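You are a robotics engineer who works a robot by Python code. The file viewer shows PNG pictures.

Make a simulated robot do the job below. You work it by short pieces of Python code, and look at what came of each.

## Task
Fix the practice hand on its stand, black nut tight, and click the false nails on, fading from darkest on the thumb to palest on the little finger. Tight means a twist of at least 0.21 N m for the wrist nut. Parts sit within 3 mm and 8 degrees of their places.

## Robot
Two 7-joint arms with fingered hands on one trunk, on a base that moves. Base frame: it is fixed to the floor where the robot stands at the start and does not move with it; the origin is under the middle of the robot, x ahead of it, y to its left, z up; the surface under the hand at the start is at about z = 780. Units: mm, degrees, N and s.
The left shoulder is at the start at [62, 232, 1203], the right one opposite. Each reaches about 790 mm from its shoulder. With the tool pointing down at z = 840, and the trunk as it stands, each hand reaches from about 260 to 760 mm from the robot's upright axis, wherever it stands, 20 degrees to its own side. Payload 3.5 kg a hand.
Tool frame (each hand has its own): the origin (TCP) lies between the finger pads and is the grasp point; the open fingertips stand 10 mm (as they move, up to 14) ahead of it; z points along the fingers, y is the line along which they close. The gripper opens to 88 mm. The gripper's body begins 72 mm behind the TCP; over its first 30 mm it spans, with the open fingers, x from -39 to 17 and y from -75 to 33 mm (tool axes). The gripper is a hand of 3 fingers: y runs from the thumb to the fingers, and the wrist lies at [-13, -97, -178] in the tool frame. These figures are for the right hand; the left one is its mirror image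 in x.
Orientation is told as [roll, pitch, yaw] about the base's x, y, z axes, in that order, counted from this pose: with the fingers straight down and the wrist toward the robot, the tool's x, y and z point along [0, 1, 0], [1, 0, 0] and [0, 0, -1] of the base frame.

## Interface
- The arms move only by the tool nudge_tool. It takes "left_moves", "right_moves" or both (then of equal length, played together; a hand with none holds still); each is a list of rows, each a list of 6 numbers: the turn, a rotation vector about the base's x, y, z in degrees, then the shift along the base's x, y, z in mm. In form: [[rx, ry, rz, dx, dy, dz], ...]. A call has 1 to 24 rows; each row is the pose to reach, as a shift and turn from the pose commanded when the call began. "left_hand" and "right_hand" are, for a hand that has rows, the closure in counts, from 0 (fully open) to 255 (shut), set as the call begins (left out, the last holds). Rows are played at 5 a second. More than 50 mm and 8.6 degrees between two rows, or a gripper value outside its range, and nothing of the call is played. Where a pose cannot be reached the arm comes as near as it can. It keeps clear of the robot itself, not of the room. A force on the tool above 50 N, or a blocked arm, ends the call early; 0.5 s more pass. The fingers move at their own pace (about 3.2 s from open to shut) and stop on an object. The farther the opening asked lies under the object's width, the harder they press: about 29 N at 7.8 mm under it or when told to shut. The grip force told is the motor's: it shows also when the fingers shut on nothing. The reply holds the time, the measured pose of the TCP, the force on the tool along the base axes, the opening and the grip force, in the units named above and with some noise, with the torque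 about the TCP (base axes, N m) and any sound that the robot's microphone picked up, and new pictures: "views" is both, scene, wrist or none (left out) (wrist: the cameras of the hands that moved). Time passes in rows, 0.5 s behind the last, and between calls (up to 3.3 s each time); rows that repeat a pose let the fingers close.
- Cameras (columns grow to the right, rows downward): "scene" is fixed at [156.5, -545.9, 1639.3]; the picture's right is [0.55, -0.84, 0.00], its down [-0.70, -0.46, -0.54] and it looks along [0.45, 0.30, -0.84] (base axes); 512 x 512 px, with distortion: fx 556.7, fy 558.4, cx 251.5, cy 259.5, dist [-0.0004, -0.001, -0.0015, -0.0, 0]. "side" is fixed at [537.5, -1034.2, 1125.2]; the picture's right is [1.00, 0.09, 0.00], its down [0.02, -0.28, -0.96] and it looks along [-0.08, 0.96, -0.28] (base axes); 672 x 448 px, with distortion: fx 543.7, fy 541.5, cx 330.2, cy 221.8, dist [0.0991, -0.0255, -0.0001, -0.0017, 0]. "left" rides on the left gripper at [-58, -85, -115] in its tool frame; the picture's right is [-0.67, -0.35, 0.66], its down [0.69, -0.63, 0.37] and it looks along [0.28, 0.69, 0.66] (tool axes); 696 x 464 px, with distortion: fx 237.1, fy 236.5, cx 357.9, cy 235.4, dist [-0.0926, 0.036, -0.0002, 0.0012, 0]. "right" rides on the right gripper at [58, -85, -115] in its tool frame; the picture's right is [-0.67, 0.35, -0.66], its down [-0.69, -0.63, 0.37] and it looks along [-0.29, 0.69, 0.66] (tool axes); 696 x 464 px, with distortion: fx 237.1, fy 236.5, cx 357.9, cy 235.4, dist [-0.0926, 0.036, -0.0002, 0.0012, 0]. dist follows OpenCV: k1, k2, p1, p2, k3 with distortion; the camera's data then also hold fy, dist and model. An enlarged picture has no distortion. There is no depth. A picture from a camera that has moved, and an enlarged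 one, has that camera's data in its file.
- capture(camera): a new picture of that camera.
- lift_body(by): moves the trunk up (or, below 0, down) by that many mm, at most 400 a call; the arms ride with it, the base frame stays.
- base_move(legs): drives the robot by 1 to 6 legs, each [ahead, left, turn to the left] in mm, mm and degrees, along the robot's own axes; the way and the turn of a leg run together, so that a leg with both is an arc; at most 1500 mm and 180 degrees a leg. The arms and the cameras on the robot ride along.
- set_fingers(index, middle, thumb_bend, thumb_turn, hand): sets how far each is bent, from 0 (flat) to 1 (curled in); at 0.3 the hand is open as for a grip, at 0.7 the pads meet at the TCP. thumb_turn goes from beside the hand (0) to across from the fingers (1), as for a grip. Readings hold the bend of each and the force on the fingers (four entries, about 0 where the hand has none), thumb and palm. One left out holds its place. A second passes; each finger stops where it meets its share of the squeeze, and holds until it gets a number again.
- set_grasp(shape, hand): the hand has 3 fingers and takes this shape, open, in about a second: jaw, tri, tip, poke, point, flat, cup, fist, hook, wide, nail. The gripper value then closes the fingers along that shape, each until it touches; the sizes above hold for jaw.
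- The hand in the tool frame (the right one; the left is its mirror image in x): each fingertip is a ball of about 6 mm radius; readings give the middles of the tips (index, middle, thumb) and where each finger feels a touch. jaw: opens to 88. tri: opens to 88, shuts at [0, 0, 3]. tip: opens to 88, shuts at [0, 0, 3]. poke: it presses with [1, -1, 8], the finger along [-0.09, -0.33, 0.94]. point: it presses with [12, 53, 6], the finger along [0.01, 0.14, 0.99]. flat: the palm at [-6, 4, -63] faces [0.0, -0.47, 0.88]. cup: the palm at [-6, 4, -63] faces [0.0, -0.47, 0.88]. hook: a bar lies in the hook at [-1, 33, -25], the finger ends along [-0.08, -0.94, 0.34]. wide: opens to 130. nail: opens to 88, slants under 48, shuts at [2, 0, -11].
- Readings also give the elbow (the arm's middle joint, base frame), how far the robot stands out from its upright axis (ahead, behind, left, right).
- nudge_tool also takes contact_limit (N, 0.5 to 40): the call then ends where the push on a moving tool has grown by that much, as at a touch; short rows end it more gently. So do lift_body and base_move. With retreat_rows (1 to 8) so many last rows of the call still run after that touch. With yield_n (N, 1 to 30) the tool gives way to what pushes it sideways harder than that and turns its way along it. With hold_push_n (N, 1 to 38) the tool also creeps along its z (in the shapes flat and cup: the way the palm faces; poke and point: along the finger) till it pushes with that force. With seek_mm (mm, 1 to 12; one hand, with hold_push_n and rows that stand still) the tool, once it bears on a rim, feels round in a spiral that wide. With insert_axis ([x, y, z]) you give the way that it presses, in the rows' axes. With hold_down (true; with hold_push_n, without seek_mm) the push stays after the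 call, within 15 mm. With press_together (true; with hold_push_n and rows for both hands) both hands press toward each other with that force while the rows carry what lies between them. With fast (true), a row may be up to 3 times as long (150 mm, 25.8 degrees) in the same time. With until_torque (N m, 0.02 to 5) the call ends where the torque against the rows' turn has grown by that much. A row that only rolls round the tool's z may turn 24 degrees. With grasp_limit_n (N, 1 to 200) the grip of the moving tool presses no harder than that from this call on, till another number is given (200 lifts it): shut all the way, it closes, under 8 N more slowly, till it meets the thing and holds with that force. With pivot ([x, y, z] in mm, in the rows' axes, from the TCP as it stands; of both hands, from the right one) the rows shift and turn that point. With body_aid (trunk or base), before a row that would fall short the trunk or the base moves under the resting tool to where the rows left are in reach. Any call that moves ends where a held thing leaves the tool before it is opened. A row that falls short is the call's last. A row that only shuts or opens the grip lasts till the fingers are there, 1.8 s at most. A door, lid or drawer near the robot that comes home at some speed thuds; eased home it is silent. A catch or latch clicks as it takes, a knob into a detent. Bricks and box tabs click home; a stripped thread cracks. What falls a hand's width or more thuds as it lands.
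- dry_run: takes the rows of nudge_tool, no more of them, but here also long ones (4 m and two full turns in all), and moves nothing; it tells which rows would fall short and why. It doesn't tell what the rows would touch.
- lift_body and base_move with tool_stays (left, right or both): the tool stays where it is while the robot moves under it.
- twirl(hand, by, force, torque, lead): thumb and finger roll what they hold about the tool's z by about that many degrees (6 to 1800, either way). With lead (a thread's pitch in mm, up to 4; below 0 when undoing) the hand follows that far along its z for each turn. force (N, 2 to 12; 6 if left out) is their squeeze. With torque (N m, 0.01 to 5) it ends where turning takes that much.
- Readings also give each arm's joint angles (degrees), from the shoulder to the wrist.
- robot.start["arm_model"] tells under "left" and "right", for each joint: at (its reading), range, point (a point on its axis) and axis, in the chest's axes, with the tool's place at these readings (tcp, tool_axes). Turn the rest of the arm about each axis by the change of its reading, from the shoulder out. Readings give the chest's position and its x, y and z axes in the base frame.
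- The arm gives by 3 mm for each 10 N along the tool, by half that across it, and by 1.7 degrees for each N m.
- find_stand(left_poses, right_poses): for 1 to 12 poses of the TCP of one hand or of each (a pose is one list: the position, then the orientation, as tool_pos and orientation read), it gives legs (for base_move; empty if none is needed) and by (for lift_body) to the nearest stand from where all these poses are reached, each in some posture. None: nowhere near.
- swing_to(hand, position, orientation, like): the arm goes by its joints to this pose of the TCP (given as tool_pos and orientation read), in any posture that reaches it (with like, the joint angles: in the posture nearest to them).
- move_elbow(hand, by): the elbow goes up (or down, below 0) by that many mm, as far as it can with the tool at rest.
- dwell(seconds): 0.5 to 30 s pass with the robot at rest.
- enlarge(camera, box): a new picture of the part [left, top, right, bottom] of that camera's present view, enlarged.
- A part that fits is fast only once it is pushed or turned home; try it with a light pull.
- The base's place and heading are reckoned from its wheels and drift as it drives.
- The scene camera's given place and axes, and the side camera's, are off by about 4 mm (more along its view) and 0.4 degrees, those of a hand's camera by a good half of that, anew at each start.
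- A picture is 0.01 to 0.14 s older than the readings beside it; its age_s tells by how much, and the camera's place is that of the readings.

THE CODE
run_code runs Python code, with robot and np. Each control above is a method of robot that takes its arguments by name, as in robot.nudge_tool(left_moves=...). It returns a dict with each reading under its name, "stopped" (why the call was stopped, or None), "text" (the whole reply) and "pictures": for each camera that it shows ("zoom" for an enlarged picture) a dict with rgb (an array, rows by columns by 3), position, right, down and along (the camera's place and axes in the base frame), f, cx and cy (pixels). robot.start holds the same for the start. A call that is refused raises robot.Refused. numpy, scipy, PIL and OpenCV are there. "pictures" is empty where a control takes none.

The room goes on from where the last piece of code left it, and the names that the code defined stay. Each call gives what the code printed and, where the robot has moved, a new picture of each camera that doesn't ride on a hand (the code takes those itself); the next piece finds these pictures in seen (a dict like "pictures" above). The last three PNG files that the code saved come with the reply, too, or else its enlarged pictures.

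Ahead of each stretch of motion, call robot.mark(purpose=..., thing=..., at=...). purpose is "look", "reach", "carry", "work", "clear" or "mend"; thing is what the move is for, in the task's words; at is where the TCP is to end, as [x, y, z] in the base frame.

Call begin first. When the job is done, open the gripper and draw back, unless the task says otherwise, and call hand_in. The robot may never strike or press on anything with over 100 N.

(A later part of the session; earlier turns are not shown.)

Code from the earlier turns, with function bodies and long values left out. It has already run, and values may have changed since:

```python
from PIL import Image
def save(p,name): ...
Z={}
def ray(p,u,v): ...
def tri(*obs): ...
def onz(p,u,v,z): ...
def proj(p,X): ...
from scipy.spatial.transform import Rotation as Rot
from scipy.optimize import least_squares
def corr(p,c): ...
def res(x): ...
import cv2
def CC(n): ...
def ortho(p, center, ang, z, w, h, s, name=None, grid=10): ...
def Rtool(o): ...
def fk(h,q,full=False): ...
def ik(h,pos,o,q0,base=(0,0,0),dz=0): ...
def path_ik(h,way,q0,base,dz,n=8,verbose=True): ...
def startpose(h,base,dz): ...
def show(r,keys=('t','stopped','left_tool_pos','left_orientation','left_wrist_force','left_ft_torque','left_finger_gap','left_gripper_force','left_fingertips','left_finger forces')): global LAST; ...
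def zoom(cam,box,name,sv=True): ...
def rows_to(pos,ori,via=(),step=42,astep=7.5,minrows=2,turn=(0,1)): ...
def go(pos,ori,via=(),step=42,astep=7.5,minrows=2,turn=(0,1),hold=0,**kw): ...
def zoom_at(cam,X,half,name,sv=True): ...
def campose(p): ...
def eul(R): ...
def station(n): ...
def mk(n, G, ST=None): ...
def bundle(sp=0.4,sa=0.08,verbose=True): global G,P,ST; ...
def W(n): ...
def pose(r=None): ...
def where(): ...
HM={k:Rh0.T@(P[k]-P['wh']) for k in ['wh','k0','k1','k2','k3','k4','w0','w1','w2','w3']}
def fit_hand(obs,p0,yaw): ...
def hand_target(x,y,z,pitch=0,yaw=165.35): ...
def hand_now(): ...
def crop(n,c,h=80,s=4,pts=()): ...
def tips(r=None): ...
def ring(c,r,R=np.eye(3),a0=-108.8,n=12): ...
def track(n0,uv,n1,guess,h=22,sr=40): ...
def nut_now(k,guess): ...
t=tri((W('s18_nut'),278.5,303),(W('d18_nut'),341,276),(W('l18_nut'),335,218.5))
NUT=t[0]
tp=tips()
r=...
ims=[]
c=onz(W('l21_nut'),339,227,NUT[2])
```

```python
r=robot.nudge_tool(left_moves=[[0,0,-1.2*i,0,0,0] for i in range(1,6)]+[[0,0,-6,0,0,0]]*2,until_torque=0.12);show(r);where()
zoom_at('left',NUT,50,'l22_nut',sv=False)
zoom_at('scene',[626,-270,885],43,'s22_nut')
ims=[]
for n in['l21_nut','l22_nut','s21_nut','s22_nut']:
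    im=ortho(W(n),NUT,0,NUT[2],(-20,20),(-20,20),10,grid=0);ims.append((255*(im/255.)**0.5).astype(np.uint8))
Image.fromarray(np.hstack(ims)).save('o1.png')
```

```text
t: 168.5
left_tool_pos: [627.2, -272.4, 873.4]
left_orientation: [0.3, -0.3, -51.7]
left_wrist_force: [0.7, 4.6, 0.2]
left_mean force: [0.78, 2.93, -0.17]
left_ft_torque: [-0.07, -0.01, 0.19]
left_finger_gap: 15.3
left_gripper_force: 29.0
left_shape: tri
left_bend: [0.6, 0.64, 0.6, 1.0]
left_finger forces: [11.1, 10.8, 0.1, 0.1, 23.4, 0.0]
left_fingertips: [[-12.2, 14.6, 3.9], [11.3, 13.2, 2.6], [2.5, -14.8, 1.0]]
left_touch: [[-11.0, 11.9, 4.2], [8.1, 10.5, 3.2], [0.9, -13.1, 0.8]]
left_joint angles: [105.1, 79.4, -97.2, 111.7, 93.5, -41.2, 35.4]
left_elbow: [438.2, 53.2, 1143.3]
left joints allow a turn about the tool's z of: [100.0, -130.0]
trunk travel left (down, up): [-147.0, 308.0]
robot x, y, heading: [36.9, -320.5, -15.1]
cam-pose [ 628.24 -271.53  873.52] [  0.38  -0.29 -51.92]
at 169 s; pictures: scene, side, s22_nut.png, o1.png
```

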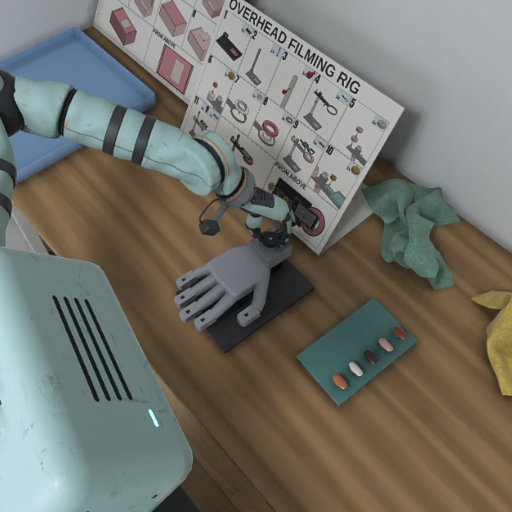

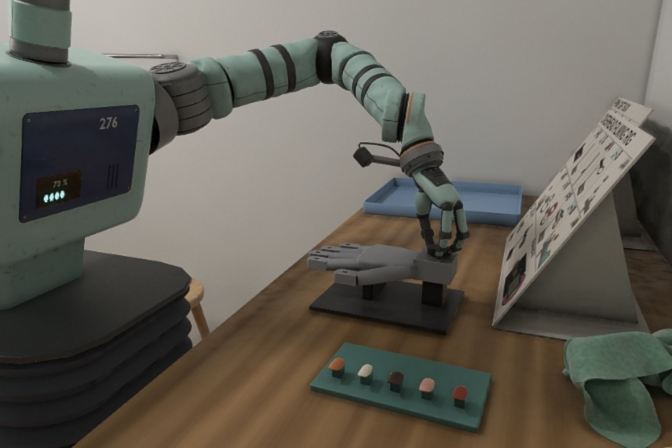

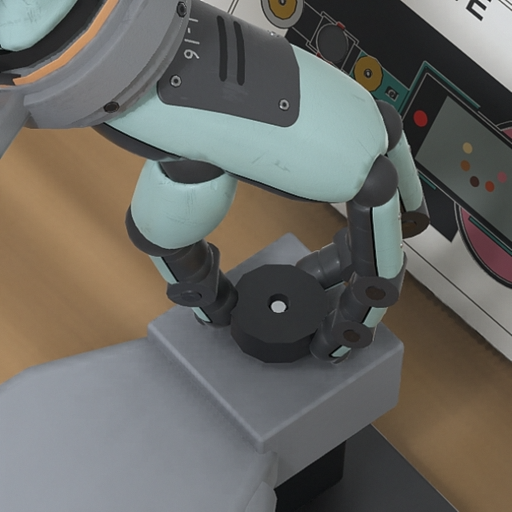

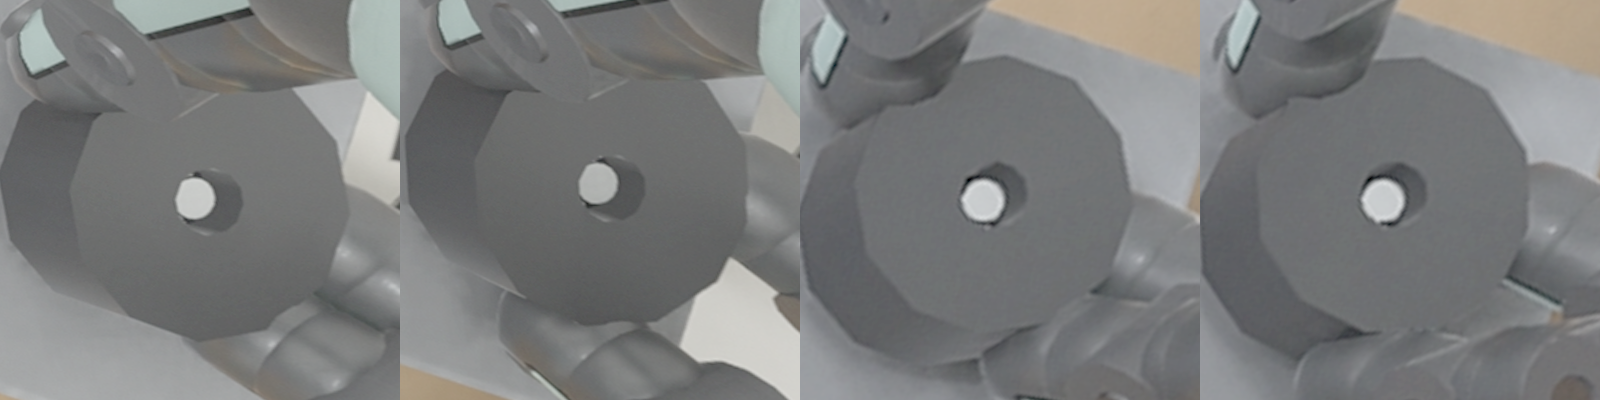

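```python
r=robot.nudge_tool(left_moves=[[0,0,-1.5*i,0,0.4*min(i,3)/3,0] for i in range(1,17)],until_torque=0.12);show(r);where()
zoom_at('left',NUT,50,'l23_nut',sv=False)
zoom_at('scene',[626,-270,885],43,'s23_nut')
ims=[]
for n in['l22_nut','l23_nut','s22_nut','s23_nut']:
    im=ortho(W(n),NUT,0,NUT[2],(-20,20),(-20,20),10,grid=0);ims.append((255*(im/255.)**0.5).astype(np.uint8))
Image.fromarray(np.hstack(ims)).save('o1.png')
```

```text
t: 172.8
left_tool_pos: [629.1, -274.0, 873.4]
left_orientation: [-0.1, -0.5, -71.4]
left_wrist_force: [1.8, 0.4, 0.2]
left_ft_torque: [-0.03, -0.01, 0.25]
left_finger_gap: 16.2
left_gripper_force: 29.3
left_shape: tri
left_bend: [0.59, 0.64, 0.6, 1.0]
left_finger forces: [17.4, 22.5, 0.0, 0.1, 28.9, 0.1]
left_fingertips: [[-5.0, 16.8, 4.0], [9.0, 13.1, 2.6], [-3.2, -16.2, 2.5]]
left_touch: [[-4.0, 13.7, 3.5], [7.4, 11.7, 3.4], [-2.4, -13.0, 1.9]]
left_joint angles: [98.3, 78.4, -89.0, 103.9, 120.7, -44.5, -5.9]
left_elbow: [444.8, 52.7, 1124.0]
left joints allow a turn about the tool's z of: [80.0, -150.0]
trunk travel left (down, up): [-147.0, 308.0]
robot x, y, heading: [36.9, -320.5, -15.2]
stopped in row 15 (left hand): the torque grew by the amount asked; the commanded pose is now the measured one
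cam-pose [ 627.95 -272.36  873.29] [ -0.05  -0.43 -71.51]
at 173 s; pictures: scene, side, s23_nut.png, o1.png
```

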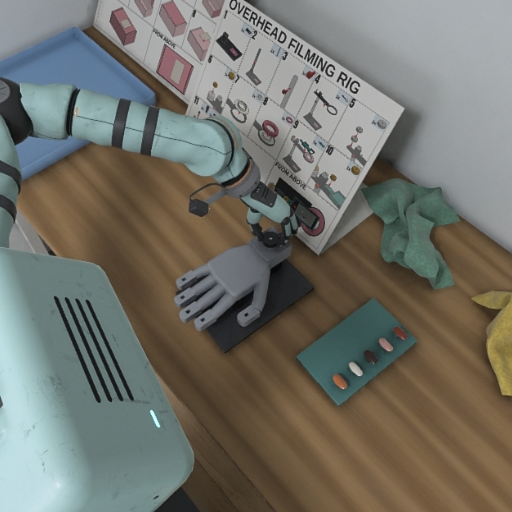

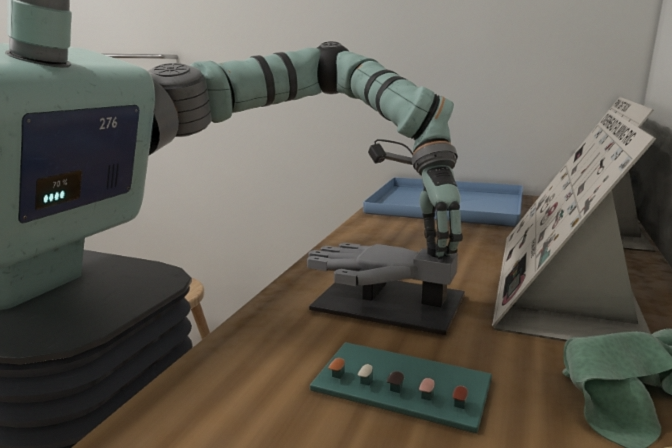

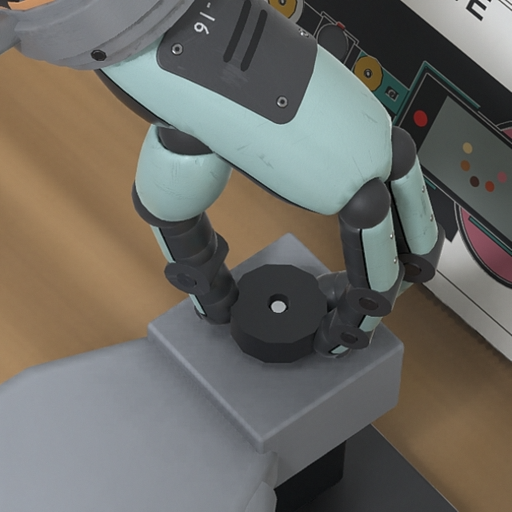

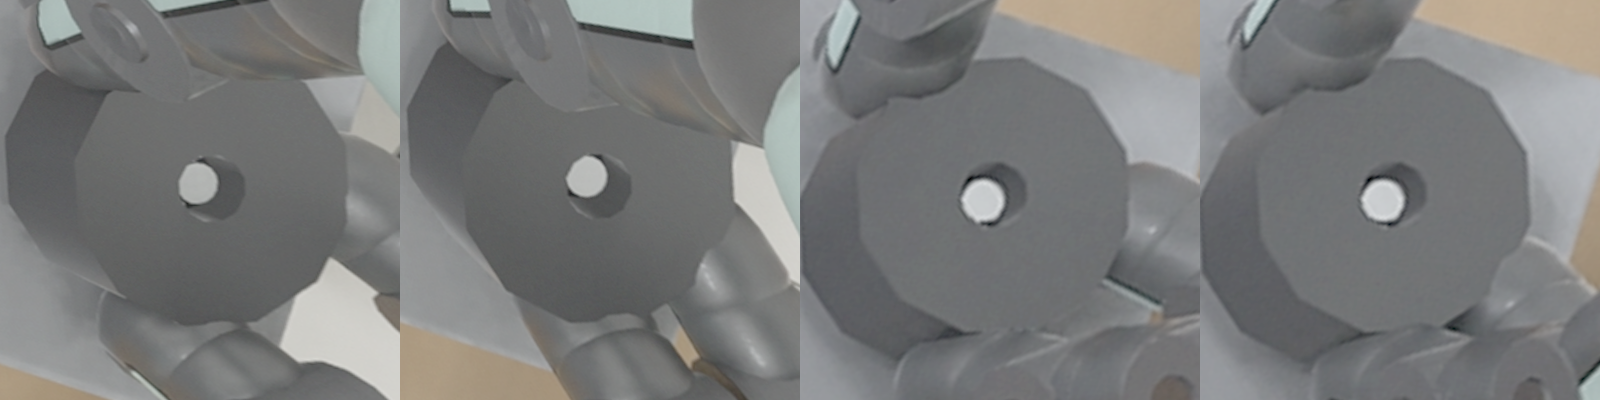

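```python
# index along tray: 0 orange,1 white,2 brown,3 pink,4 red ; corner signs (su,sv)
PO=[('l9_nailsA',0,-1,-1,359,384),('l9_nailsA',0,1,-1,411,316),('l9_nailsA',1,-1,-1,181,272),('l9_nailsA',1,1,-1,225,213),
('l9_nailsB',4,-1,-1,193,258),('l9_nailsB',4,1,-1,229,204),('l9_nailsB',3,-1,-1,301,326),('l9_nailsB',3,1,-1,341,265),('l9_nailsB',2,-1,-1,437,410),('l9_nailsB',2,1,-1,482,342),
('d_nut',0,1,-1,89,315),('d_nut',0,1,1,152,324),('d_nut',0,-1,1,183,284),('d_nut',1,1,-1,301,366),('d_nut',1,1,1,366,376),('d_nut',1,-1,1,394,331),
('d_nails2',2,1,-1,68,235),('d_nails2',2,1,1,130,245),('d_nails2',2,-1,1,153,203),('d_nails2',3,1,-1,277,283),('d_nails2',3,1,1,342,294),('d_nails2',3,-1,1,362,251),('d_nails2',4,1,-1,497,335),('d_nails2',4,1,1,564,345),('d_nails2',4,-1,1,580,300),
('s_nails',0,-1,-1,38,394),('s_nails',0,1,-1,69,427),('s_nails',1,-1,-1,125,320),('s_nails',1,1,-1,157,354),('s_nails',2,-1,-1,211,251),('s_nails',2,1,-1,244,284),('s_nails',3,-1,-1,294,184),('s_nails',3,1,-1,328,217),('s_nails',4,-1,-1,377,117),('s_nails',4,1,-1,410,151)]
def Rz(a): return Rot.from_euler('z',a,degrees=True).as_matrix()
cs={n:W(n) for n in {o[0] for o in PO}}
def f(x):
    c=x[:3];R=Rz(x[3]);r=[]
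    for n,i,su,sv,u,v in PO:
        X=c+R@[su*x[5],(i-2)*x[4]+sv*x[6],0]
        if n[0]=='l': X=X-x[7:10]
        r+=list(proj(cs[n],X)[0]-[u,v])
    return np.r_[r,x[7:10]/1.0]
s=least_squares(f,[565,-503,785,-108.8,34,6.5,5.5,0,0,0]);TR=s.x;print(TR,np.sqrt(np.mean(s.fun**2)))
POST=[TR[:3]+Rz(TR[3])@[0,(i-2)*TR[4],0] for i in range(5)];print(np.array(POST))
# visual hull
def nailmask(n):
    im=Z[n]['rgb'].astype(float);return ((im[...,0]-im[...,1])/(im[...,0]+im[...,1]+1)>-0.07)
views=['s_nails','d_tray','d_nut','d_nails2','l9_nailsA','l9_nailsB','l1_tray','l_tray','r_tray']
us=np.arange(-14,22,.2);vs=np.arange(-11,11,.2);ws=np.arange(6,22,.2)
U,V,Wz=np.meshgrid(us,vs,ws,indexing='ij');Lc=np.stack([U,V,Wz],-1).reshape(-1,3)
rowsim=[]
for i in range(5):
    X=POST[i]+Lc@Rz(TR[3]).T;ok=np.ones(len(X),bool)
    for n in views:
        q=proj(W(n),X-(TR[7:10] if n.startswith('l9') else 0));m=nailmask(n);H,Wd=m.shape
        ins=(q[:,0]>=0)&(q[:,0]<Wd-1)&(q[:,1]>=0)&(q[:,1]<H-1);qi=np.round(q).astype(int)
        ok[ins]&=m[qi[ins,1],qi[ins,0]]
    L=Lc[ok];print(i,L.min(0),L.max(0));o=ok.reshape(U.shape)
    rowsim.append(np.hstack([o.any(2).T[::-1],np.pad(o.any(1).T[::-1],((15,15),(0,0))),np.pad(o[85].T[::-1],((15,15),(0,0)))]))
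Image.fromarray(cv2.resize((np.vstack(rowsim)*255).astype(np.uint8),None,fx=2,fy=2)).save('o1.png')
```

```text
[ 564.86 -503.68  785.23 -108.45   34.12    6.37    4.98    0.34    0.4    -0.28] 1.549507875037311
[[ 500.14 -482.08  785.23]
 [ 532.5  -492.88  785.23]
 [ 564.86 -503.68  785.23]
 [ 597.23 -514.47  785.23]
 [ 629.59 -525.27  785.23]]
0 [-8.8 -9.6  6. ] [18.6  7.4 21.8]
1 [-8.6 -6.4  7.4] [18.4  6.2 21.8]
2 [-8.4 -8.4  6. ] [18.4  7.8 21.8]
3 [-8.6 -7.2  6.4] [18.6  6.6 21.8]
4 [-8.8 -7.4  6.6] [19.4  6.8 21.8]
at 173 s; pictures: o1.png
```

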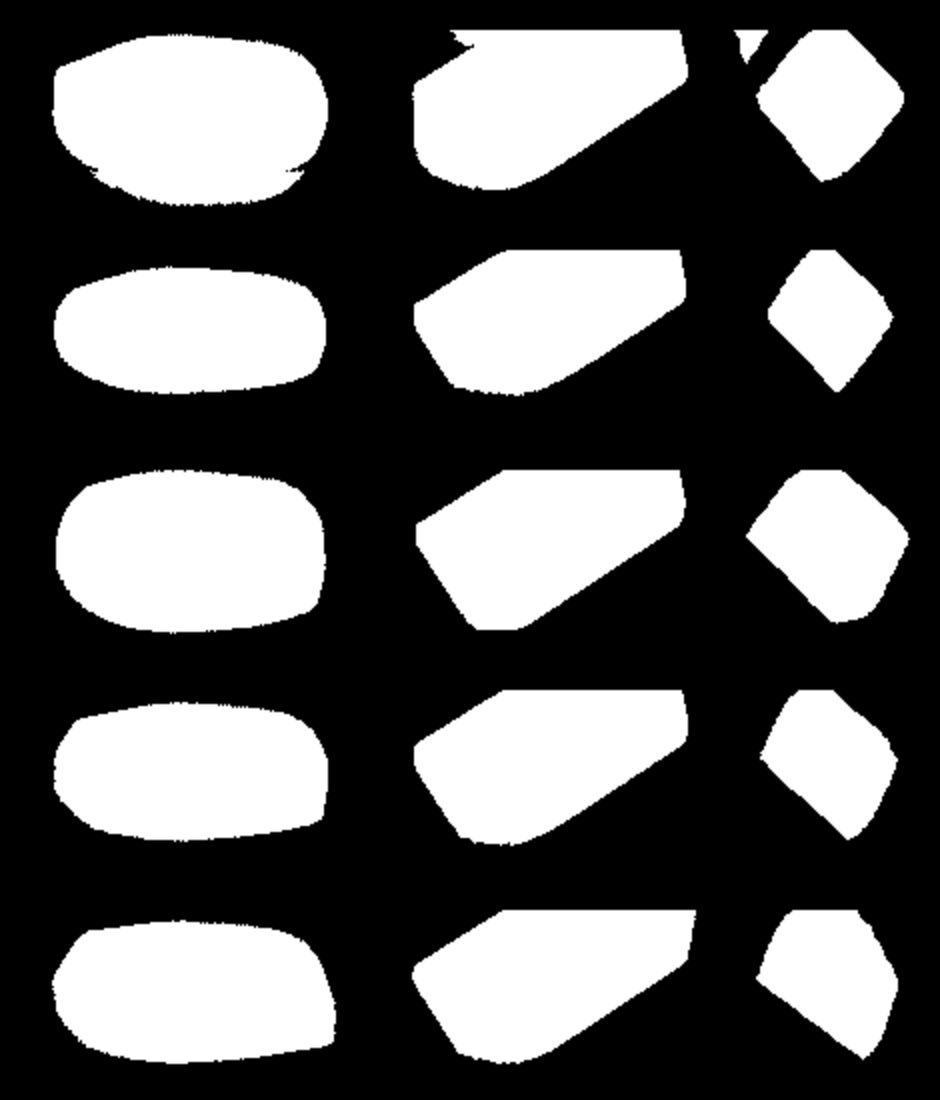

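```python
AT=TR[3];UT=Rz(AT)[:,0];VT=Rz(AT)[:,1];YT=AT+90
def grip_pose(i,u=3.0,z=807.3): 
    p=POST[i]+UT*(u+0.6);p[2]=z;return p
p0,_=pose()
robot.mark(purpose='clear',thing='black nut',at=[float(p0[0]),float(p0[1]),900])
r=robot.nudge_tool(left_moves=[[0]*6],left_hand=140);print(r['stopped'],r['left_finger_gap'],r['left_finger forces'],r['left_ft_torque'])
assert max(r['left_finger forces'])<1
g=grip_pose(2)
robot.mark(purpose='reach',thing='darkest false nail',at=g.round(1).tolist())
r=go([612,-315,905],[0,0,-58],via=[p0+[0,0,20]],minrows=4,turn=(0.2,1))
r=go(g+[0,0,15],[0,0,YT],via=[[572,-480,860]],minrows=8,turn=(0,0.9),left_hand=187,grasp_limit_n=10);where()
def look(k,X,cams='dls',hd=38,hl=45,hs=43):
    for c in cams:
        zoom_at({'d':'side','l':'left','s':'scene'}[c],X,{'d':hd,'l':hl,'s':hs}[c],f'{c}{k}_n')
look(24,g)
```

```text
None 40.7 [0.0, 0.0, 0.0, 0.0, 0.1, 0.0] [0.01, 0.0, -0.01]
t: 175.6
left_tool_pos: [612.3, -312.7, 904.0]
left_orientation: [0.2, -0.2, -58.4]
left_wrist_force: [0.2, 0.6, -0.7]
left_ft_torque: [-0.02, -0.02, -0.02]
left_finger_gap: 40.9
left_gripper_force: 0.0
left_shape: tri
left_bend: [0.52, 0.52, 0.51, 1.0]
left_finger forces: [0.0, 0.0, 0.0, 0.0, 0.0, 0.0]
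left_fingertips: [[-6.2, 25.9, 2.5], [8.0, 25.8, 3.1], [-0.1, -27.1, 2.2]]
left_joint angles: [108.3, 75.5, -93.9, 111.2, 101.1, -45.7, 31.5]
left_elbow: [449.5, 30.3, 1150.3]
left joints allow a turn about the tool's z of: [90.0, -140.0]
trunk travel left (down, up): [-147.0, 308.0]
robot x, y, heading: [36.9, -320.5, -15.1]
t: 178.3
left_tool_pos: [562.0, -509.7, 824.1]
left_orientation: [-0.2, 0.1, -18.0]
left_wrist_force: [0.2, -0.2, -0.7]
left_ft_torque: [-0.02, -0.01, -0.02]
left_finger_gap: 22.7
left_gripper_force: 0.1
left_shape: tri
left_bend: [0.59, 0.59, 0.6, 1.0]
left_finger forces: [0.0, 0.0, 0.0, 0.1, 0.1, 0.0]
left_fingertips: [[-7.0, 17.8, 3.3], [7.3, 18.3, 4.1], [0.2, -19.0, 3.1]]
left_joint angles: [115.7, 28.5, -103.1, 94.8, 81.3, -74.1, 122.8]
left_elbow: [487.5, -211.5, 1133.7]
left joints allow a turn about the tool's z of: [50.0, -60.0]
trunk travel left (down, up): [-147.0, 308.0]
robot x, y, heading: [36.9, -320.5, -15.2]
cam-pose [ 559.77 -509.95  824.32] [ -0.29   0.19 -18.12]
at 178 s; pictures: scene, side, d24_n.png, l24_n.png, s24_n.png
```

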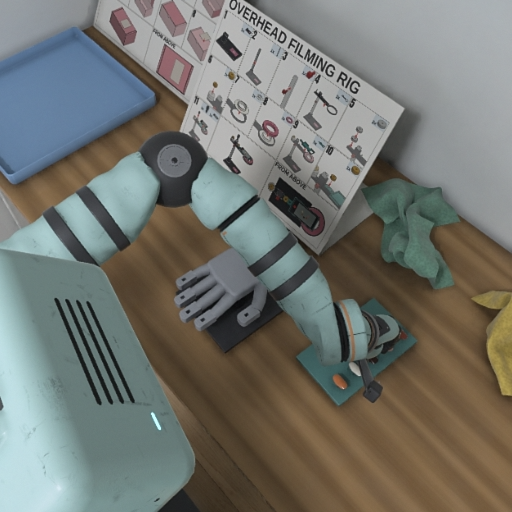

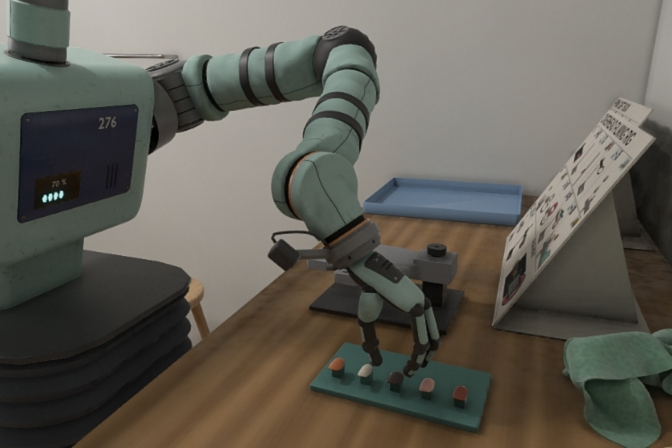

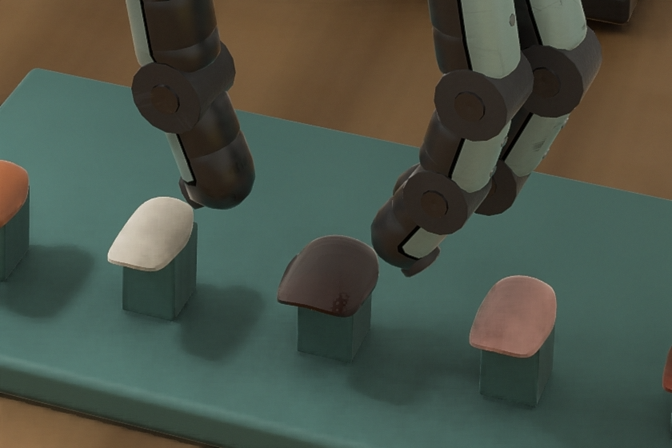

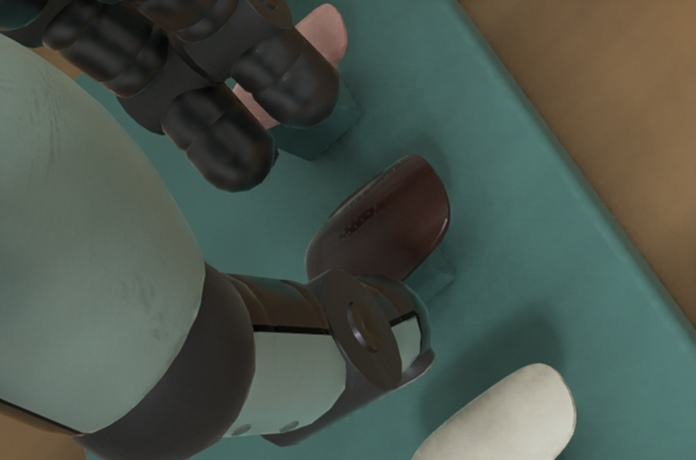

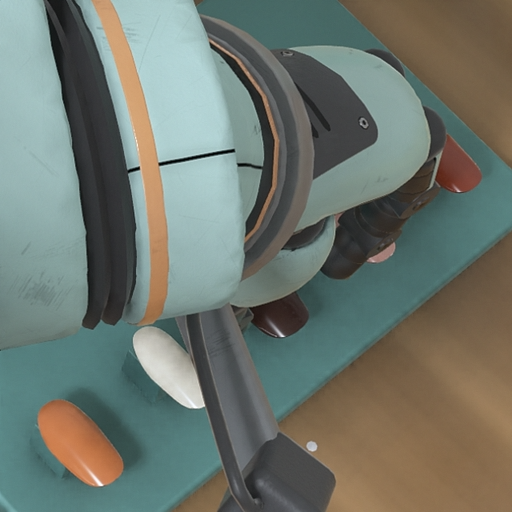

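```python
from scipy import ndimage as ndi
def nail_pts(sp,Wd,nu=25,nv=7):
    u0,u1,um,n0,n1,z0,a,b,sag,th=sp
    t=np.linspace(0,np.pi/2,nu)
    ua=um-(um-u0)*np.cos(t)**(2/n0);wa=np.sin(t)**(2/n0);ub=um+(u1-um)*np.cos(t)**(2/n1);wb=np.sin(t)**(2/n1)
    u=np.r_[ua,ub];w=np.r_[wa,wb];s=np.linspace(-1,1,nv)
    U=np.repeat(u,nv);Vn=(w[:,None]*s).ravel()
    Zt=z0+a*(U-5)+b*(U-5)**2-sag*Vn**2
    top=np.c_[U,Vn*Wd/2,Zt];e=np.abs(np.tile(s,len(u)))==1
    return np.r_[top,top[e]-[0,0,th]]
def contour(n,X):
    im=Z[n]['rgb'].astype(np.float32);c=proj(W(n),X)[0]
    d=im[...,0]-0.8*im[...,1]
    lab,_=ndi.label(d>0);m=lab==lab[int(c[1]),int(c[0])]
    if m[0].any() or m[-1].any() or m[:,0].any() or m[:,-1].any(): return None
    inn=np.median(d[m&~ndi.binary_erosion(m,iterations=5)]);out=np.median(d[ndi.binary_dilation(m,iterations=5)&~m])
    D=cv2.resize(d*ndi.binary_dilation(m,iterations=4)+out*(~ndi.binary_dilation(m,iterations=4)),None,fx=4,fy=4,interpolation=cv2.INTER_LINEAR)
    cn=max(cv2.findContours((D>(inn+out)/2).astype(np.uint8),cv2.RETR_EXTERNAL,cv2.CHAIN_APPROX_NONE)[0],key=len)[:,0]
    return (cn+0.5)/4-0.5
DIRS=np.c_[np.cos(np.arange(48)*np.pi/24),np.sin(np.arange(48)*np.pi/24)]
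data=[]
for n,ids in [('s_nails',range(5)),('d_nut',[0,1,2]),('d_nails2',[2,3,4]),('l9_nailsA',[0,1]),('l9_nailsB',[2,3]),('l1_tray',[0,1,2,3]),('l_tray',[2]),('r_tray',[0,1,2])]:
    for i in ids:
        c=contour(n,POST[i]+UT*5+[0,0,17])
        if c is not None: data.append((n,i,(c@DIRS.T).max(0)))
pn=sorted({d[0] for d in data});cs={n:W(n) for n in pn}
def f(x):
    sp=x[:10];Wd=x[10:15];off=x[15:].reshape(-1,2);r=[]
    L=[POST[i]+nail_pts(sp,Wd[i])@Rz(AT).T for i in range(5)]
    for n,i,h in data:
        q=proj(cs[n],L[i]-(TR[7:10] if n.startswith('l9') else 0))+off[pn.index(n)]
        r.append((q@DIRS.T).max(0)-h)
    return np.r_[np.concatenate(r),off.ravel()*2]
s=least_squares(f,np.r_[-8.5,18.4,4,2.4,3,18,0,0,3,0.8,15,12.6,16.2,13.8,14.2,np.zeros(2*len(pn))],loss='soft_l1')
SP=s.x[:10];NW=s.x[10:15];print(np.round(SP,3).tolist(),NW,dict(zip(pn,s.x[15:].reshape(-1,2))),np.sqrt(np.mean(s.fun**2)))
def overlay(n,objs,delta=np.zeros(3),balls=(),pts=(),gamma=0.7):
    im=(255*(Z[n]['rgb']/255.)**gamma).astype(np.uint8).copy();c=W(n);d=delta if n[0]=='l' else 0
    for X in objs:
        h=cv2.convexHull((proj(c,X-d)*16).astype(np.int32));cv2.polylines(im,[h],True,(255,255,0),1,cv2.LINE_AA,4)
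    for b in balls:
        a=np.linspace(0,2*np.pi,40);v=b-d-c['position'];v/=np.linalg.norm(v);e1=np.cross(v,[0,0,1]);e1/=np.linalg.norm(e1);e2=np.cross(v,e1)
        cv2.polylines(im,[(proj(c,b-d+6*(np.outer(np.cos(a),e1)+np.outer(np.sin(a),e2)))*16).astype(np.int32)],True,(0,255,255),1,cv2.LINE_AA,4)
    for X in pts:
        cv2.drawMarker(im,tuple(int(round(x)) for x in proj(c,X-d)[0]),(255,0,0),cv2.MARKER_CROSS,9,1)
    return im
def nail_at(i,p=None,R=None): return (POST[i] if p is None else p)+nail_pts(SP,NW[i])@(Rz(AT) if R is None else R).T
tp=tips()
Image.fromarray(np.hstack([overlay('d24_n',[nail_at(i) for i in range(5)],balls=tp),overlay('l24_n',[nail_at(i) for i in range(5)],balls=tp)[:448]])).save('o1.png')
print(tp)
```

```text
[-8.336, 18.558, 4.08, 2.478, 2.839, 15.958, 0.026, 0.007, 0.649, 0.801] [14.37 12.19 16.22 13.4  13.91] {'d_nails2': array([-2.36,  0.59]), 'd_nut': array([-2.01,  0.32]), 'l1_tray': array([-0.87,  0.11]), 'l9_nailsA': array([-1.21, -0.42]), 'l9_nailsB': array([-0.6 , -1.06]), 'r_tray': array([ 0.14, -0.3 ]), 's_nails': array([-1.52,  0.4 ])} 0.8694834975470269
[[ 574.61 -521.77  818.5 ]
 [ 579.53 -508.34  817.62]
 [ 541.87 -503.49  818.78]]
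at 178 s; pictures: o1.png
```

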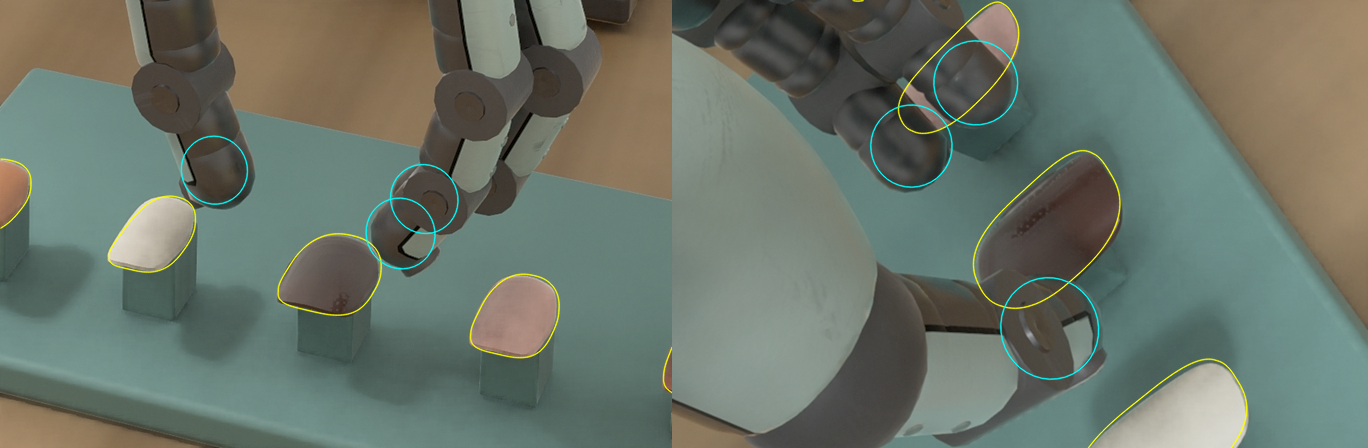

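```python
POST=[p-0.35*VT for p in POST]
r=robot.nudge_tool(left_moves=[[0.1,-0.1,-0.2,2.2,2.0,-3],[0.2,-0.2,-0.3,3.2,2.9,-9],[0.2,-0.2,-0.3,3.2,2.9,-14],[0.2,-0.2,-0.3,3.2,2.9,-15.8]]);show(r);where()
def sheet(k,objs,balls=(),pts=(),cams='dl',delta=np.zeros(3),name='o1.png'):
    ims=[overlay(f'{c}{k}_n',objs,delta,balls,pts) for c in cams];H=max(i.shape[0] for i in ims)
    Image.fromarray(np.hstack([np.pad(i,((0,H-i.shape[0]),(0,0),(0,0))) for i in ims])).save(name)
look(25,g,'dl');tp=tips();print((tp-POST[2])@Rz(AT));sheet(25,[nail_at(i) for i in range(1,4)],tp)
```

```text
t: 179.6
left_tool_pos: [566.3, -505.8, 808.9]
left_orientation: [0.2, 0.3, -18.4]
left_wrist_force: [-0.2, 0.7, 0.7]
left_ft_torque: [0.02, 0.02, 0.0]
left_finger_gap: 22.7
left_gripper_force: 0.0
left_shape: tri
left_bend: [0.59, 0.59, 0.6, 1.0]
left_finger forces: [0.0, 0.0, 0.0, 0.0, 0.0, 0.0]
left_fingertips: [[-7.0, 17.8, 3.3], [7.3, 18.3, 4.1], [0.2, -19.0, 3.1]]
left_joint angles: [113.8, 28.3, -103.8, 94.0, 79.0, -73.2, 122.3]
left_elbow: [490.7, -205.5, 1123.1]
left joints allow a turn about the tool's z of: [50.0, -70.0]
trunk travel left (down, up): [-147.0, 308.0]
robot x, y, heading: [36.9, -320.5, -15.2]
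cam-pose [ 565.21 -505.99  809.55] [  0.25   0.13 -18.48]
[[  8.67  19.19  18.46]
 [ -5.63  19.7   17.72]
 [  1.45 -17.6   18.77]]
at 180 s; pictures: scene, side, d25_n.png, l25_n.png, o1.png
```

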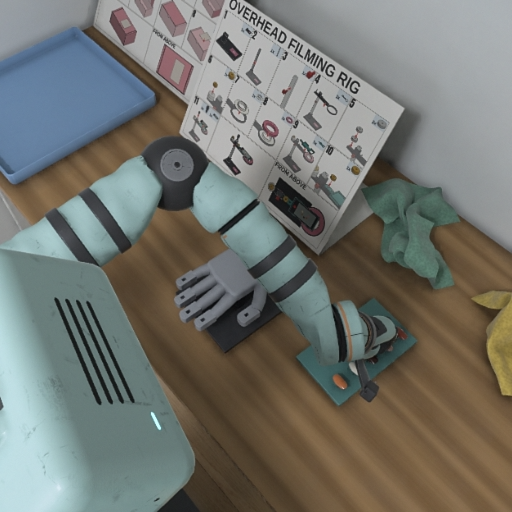

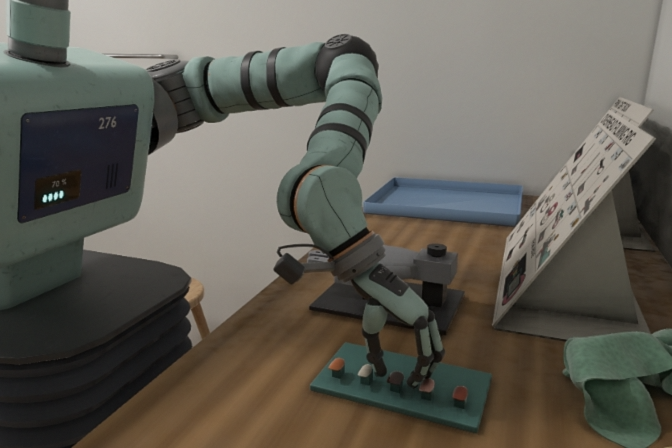

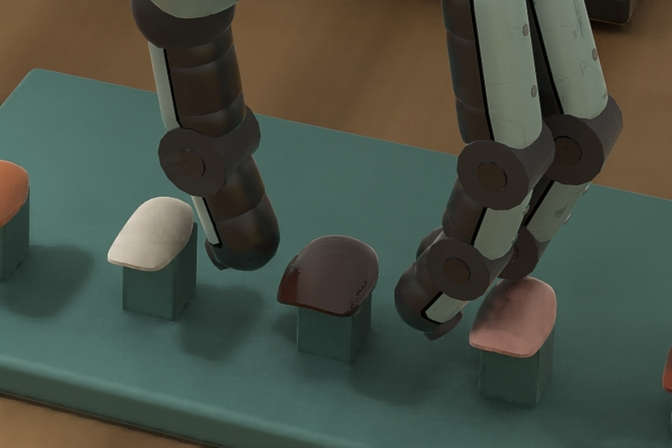

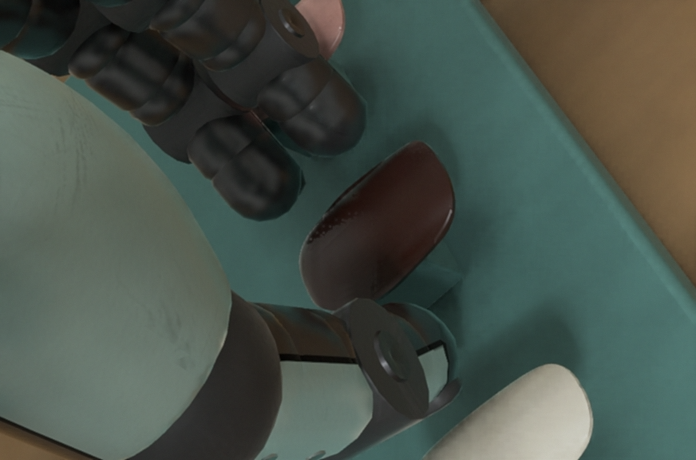

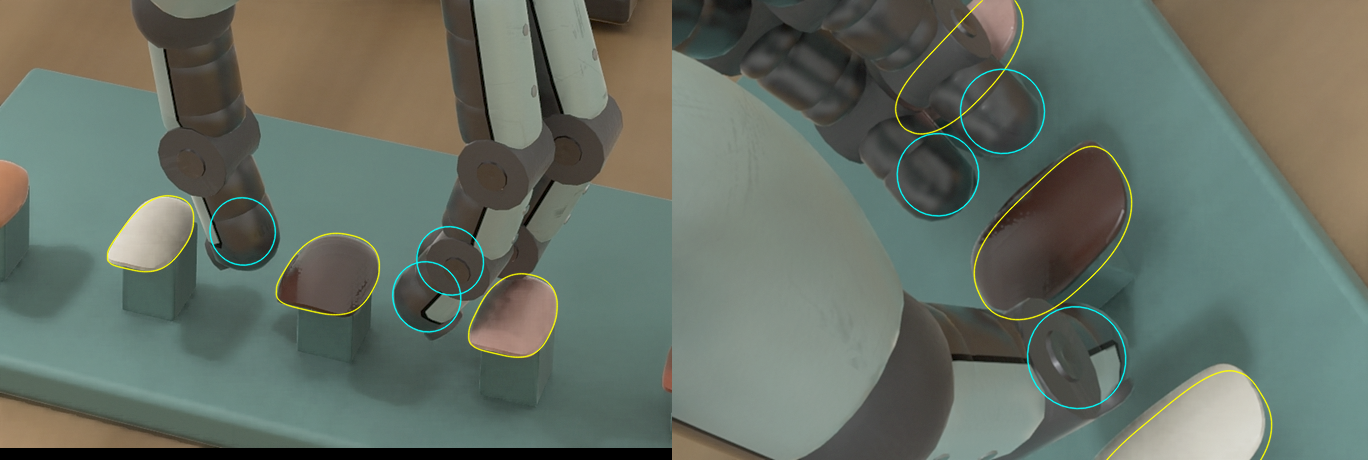

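```python
d=1.3*UT-1.2*VT+[0,0,-1.3]
r=robot.nudge_tool(left_moves=[[0,0,0,*d]]*6,left_hand=255,grasp_limit_n=7);show(r);where()
look(26,g,'dl');tp=tips();print((tp-POST[2])@Rz(AT));sheet(26,[nail_at(i) for i in range(1,4)],tp)
```

```text
t: 180.8
left_tool_pos: [565.3, -506.7, 806.8]
left_orientation: [0.2, 0.3, -18.4]
left_wrist_force: [-0.1, -0.2, 0.0]
left_mean force: [0.41, 0.01, 0.33]
left_ft_torque: [0.0, -0.01, -0.03]
left_finger_gap: 11.6
left_gripper_force: 6.8
left_shape: tri
left_bend: [0.64, 0.66, 0.65, 1.0]
left_finger forces: [3.3, 3.0, 0.0, 0.0, 6.7, 0.1]
left_fingertips: [[-7.0, 13.9, 3.4], [6.6, 10.3, 3.4], [-0.5, -11.0, 2.3]]
left_touch: [[-6.4, 8.8, 2.8], [5.5, 6.8, 1.4], [-1.5, -7.1, 2.3]]
left_joint angles: [113.5, 28.0, -103.9, 94.0, 78.7, -73.2, 122.6]
left_elbow: [489.5, -210.4, 1124.9]
left joints allow a turn about the tool's z of: [50.0, -70.0]
trunk travel left (down, up): [-147.0, 308.0]
robot x, y, heading: [36.9, -320.5, -15.2]
cam-pose [ 564.46 -505.87  804.94] [  0.26   0.22 -18.52]
[[  8.8   14.53  13.72]
 [ -4.81  10.95  13.8 ]
 [  2.27 -10.35  14.95]]
at 181 s; pictures: scene, side, d26_n.png, l26_n.png, o1.png
```

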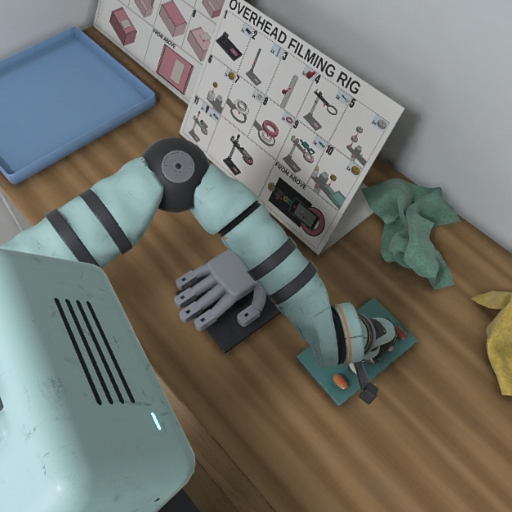

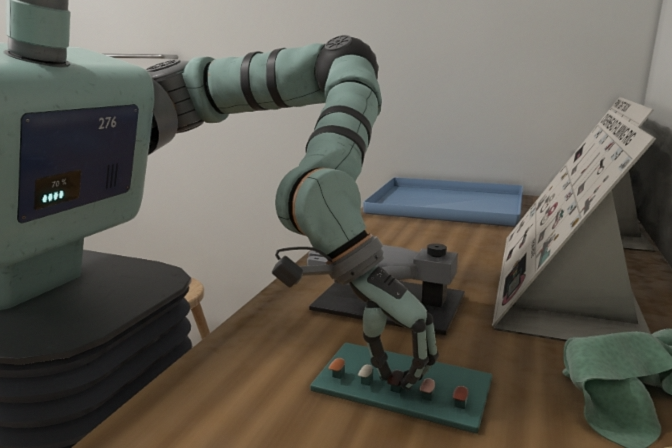

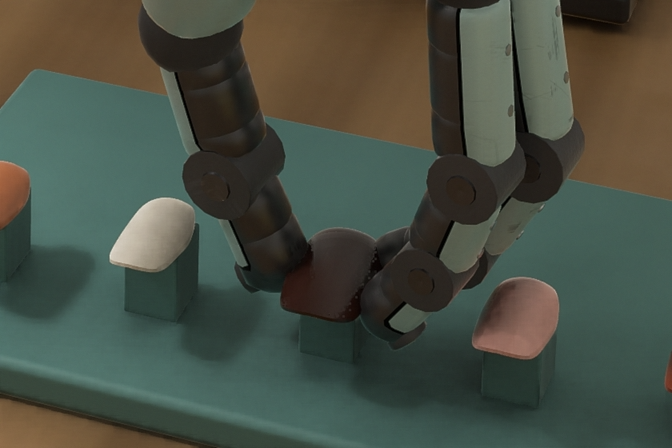

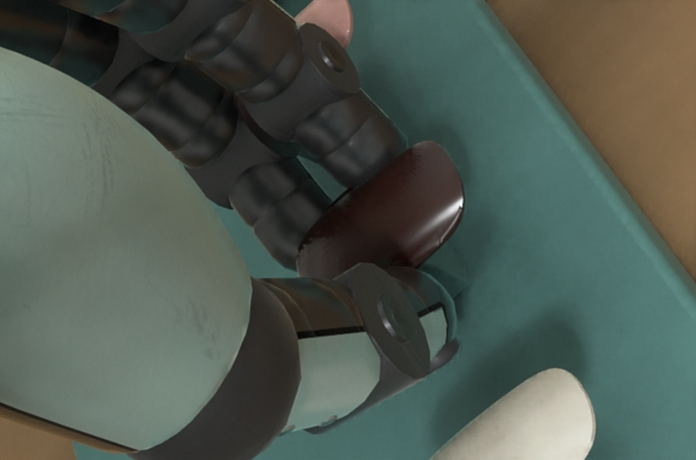

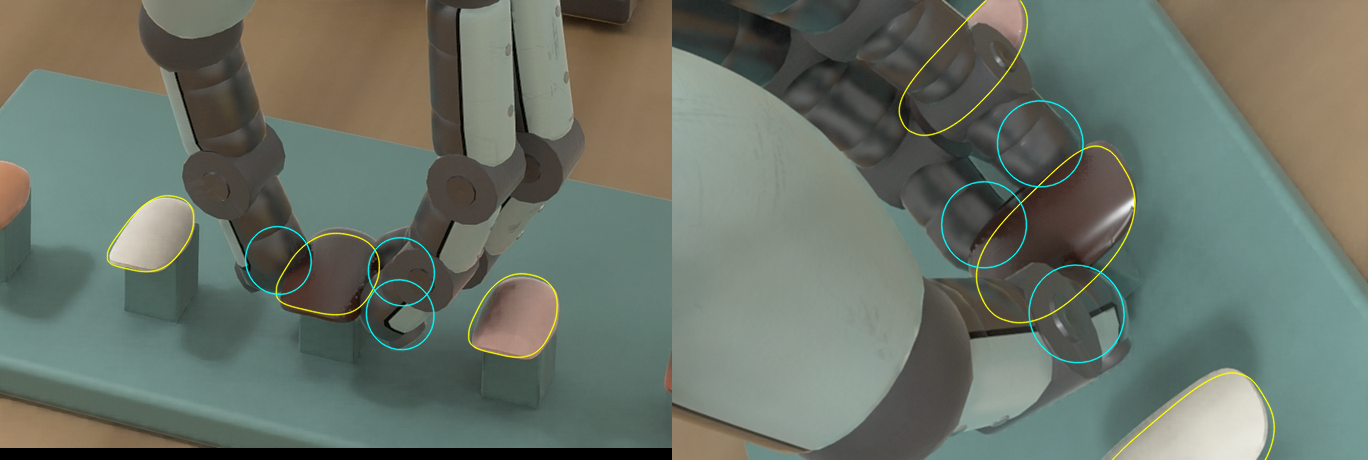

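```python
HP,HR=np.array([627.2,-274.3,859.3]),Rz(161.8)
SOCK=[HP+HR@np.r_[HM[f'k{i}'][:2],-15] for i in range(5)];print(np.array(SOCK))
robot.mark(purpose='carry',thing='darkest false nail',at=(SOCK[0]+[-3,1,9]).round(1).tolist())
r=robot.nudge_tool(left_moves=[[0,0,0,0,0,z] for z in (3,8,15,25)]+[[0,0,-1,-1,3,40],[0,0,-3,-3,10,55],[0,0,-5,-5,18,65]],grasp_limit_n=9);show(r);p0,_=where()
look(27,p0-[0,0,8],'dls')
```

```text
[[ 497.04 -311.54  844.3 ]
 [ 451.3  -258.6   844.3 ]
 [ 450.08 -230.24  844.3 ]
 [ 466.14 -207.18  844.3 ]
 [ 494.3  -188.47  844.3 ]]
t: 182.4
left_tool_pos: [560.9, -496.5, 863.2]
left_orientation: [0.1, -0.1, -21.6]
left_wrist_force: [0.1, 1.0, 0.1]
left_ft_torque: [0.04, 0.0, -0.03]
left_finger_gap: 0.0
left_gripper_force: 9.2
left_shape: tri
left_bend: [0.7, 0.71, 0.7, 1.0]
left_finger forces: [0.0, 0.0, 0.0, 0.0, 0.0, 0.0]
left_fingertips: [[-7.0, 1.3, 3.1], [7.9, 2.3, 3.2], [-0.5, -4.4, 3.5]]
left_joint angles: [118.4, 34.3, -100.8, 99.7, 84.0, -74.2, 117.0]
left_elbow: [488.6, -186.4, 1159.9]
left joints allow a turn about the tool's z of: [150.0, -70.0]
trunk travel left (down, up): [-147.0, 307.0]
robot x, y, heading: [36.9, -320.5, -15.2]
stopped in row 7 (left hand): the held thing left the tool; the commanded pose is now the measured one
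cam-pose [ 561.9  -495.91  861.84] [  0.28   0.16 -21.65]
at 183 s; pictures: scene, side, d27_n.png, l27_n.png, s27_n.png
```

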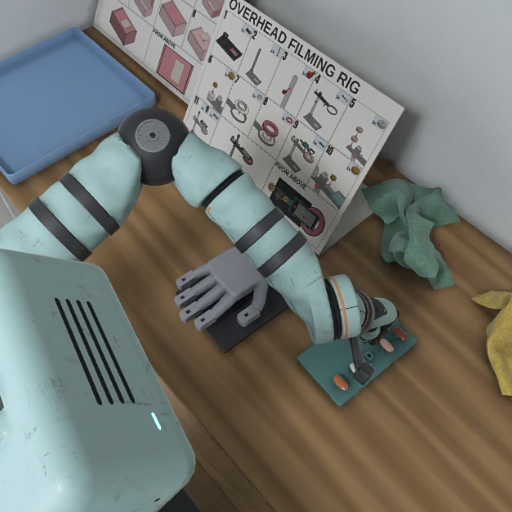

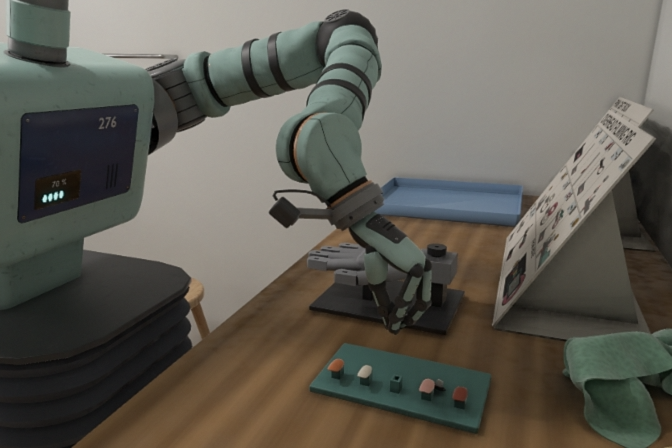

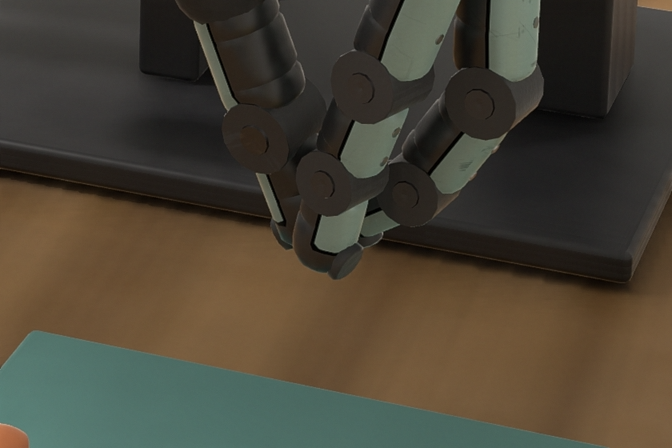

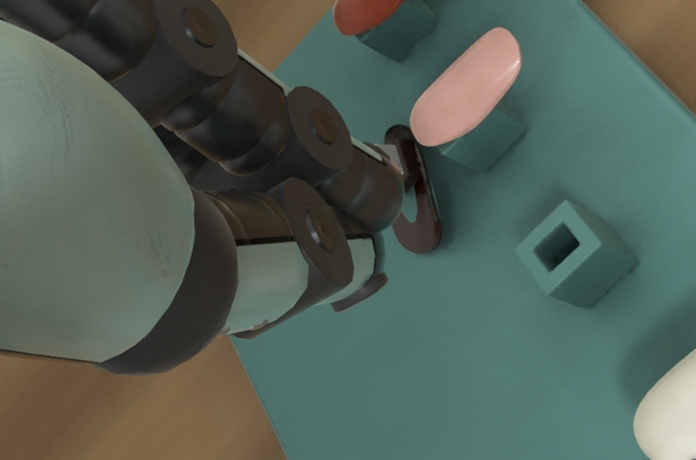

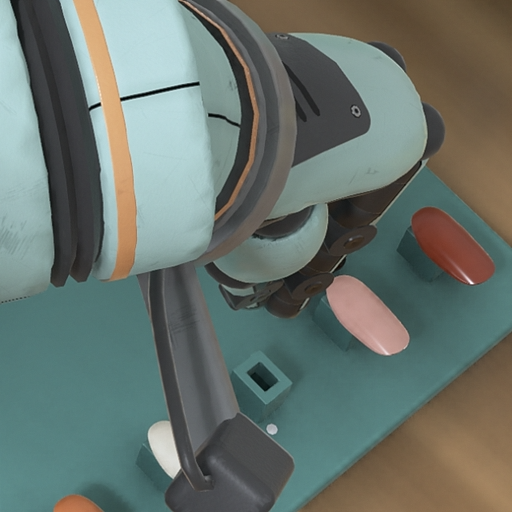

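```python
X=onz(W('l27_n'),412,190,788);print(X)
zoom_at('left',X,25,'l28_n');zoom_at('side',X,22,'d28_n')
for n in['l28_n','d28_n']: Image.fromarray((255*(Z[n]['rgb']/255.)**0.6).astype(np.uint8)).save(n+'.png')
Z['r28_full']=robot.capture(camera='right')['pictures']['right'];save(Z['r28_full'],'r28_full.png')
print(r['text'][-300:])
```

```text
[ 604.91 -497.74  788.  ]
ng: [36.9, -320.5, -15.2]
stands out: [590.0, 257.0, 313.0, 514.0]
chest position: [81.9, -333.7, 1064.8]
chest axes: [[0.9348, -0.253, -0.2492], [0.2614, 0.9652, 0.001], [0.2403, -0.0661, 0.9684]]
stopped in row 7 (left hand): the held thing left the tool; the commanded pose is now the measured one
at 186 s; pictures: l28_n.png, d28_n.png, r28_full.png
```

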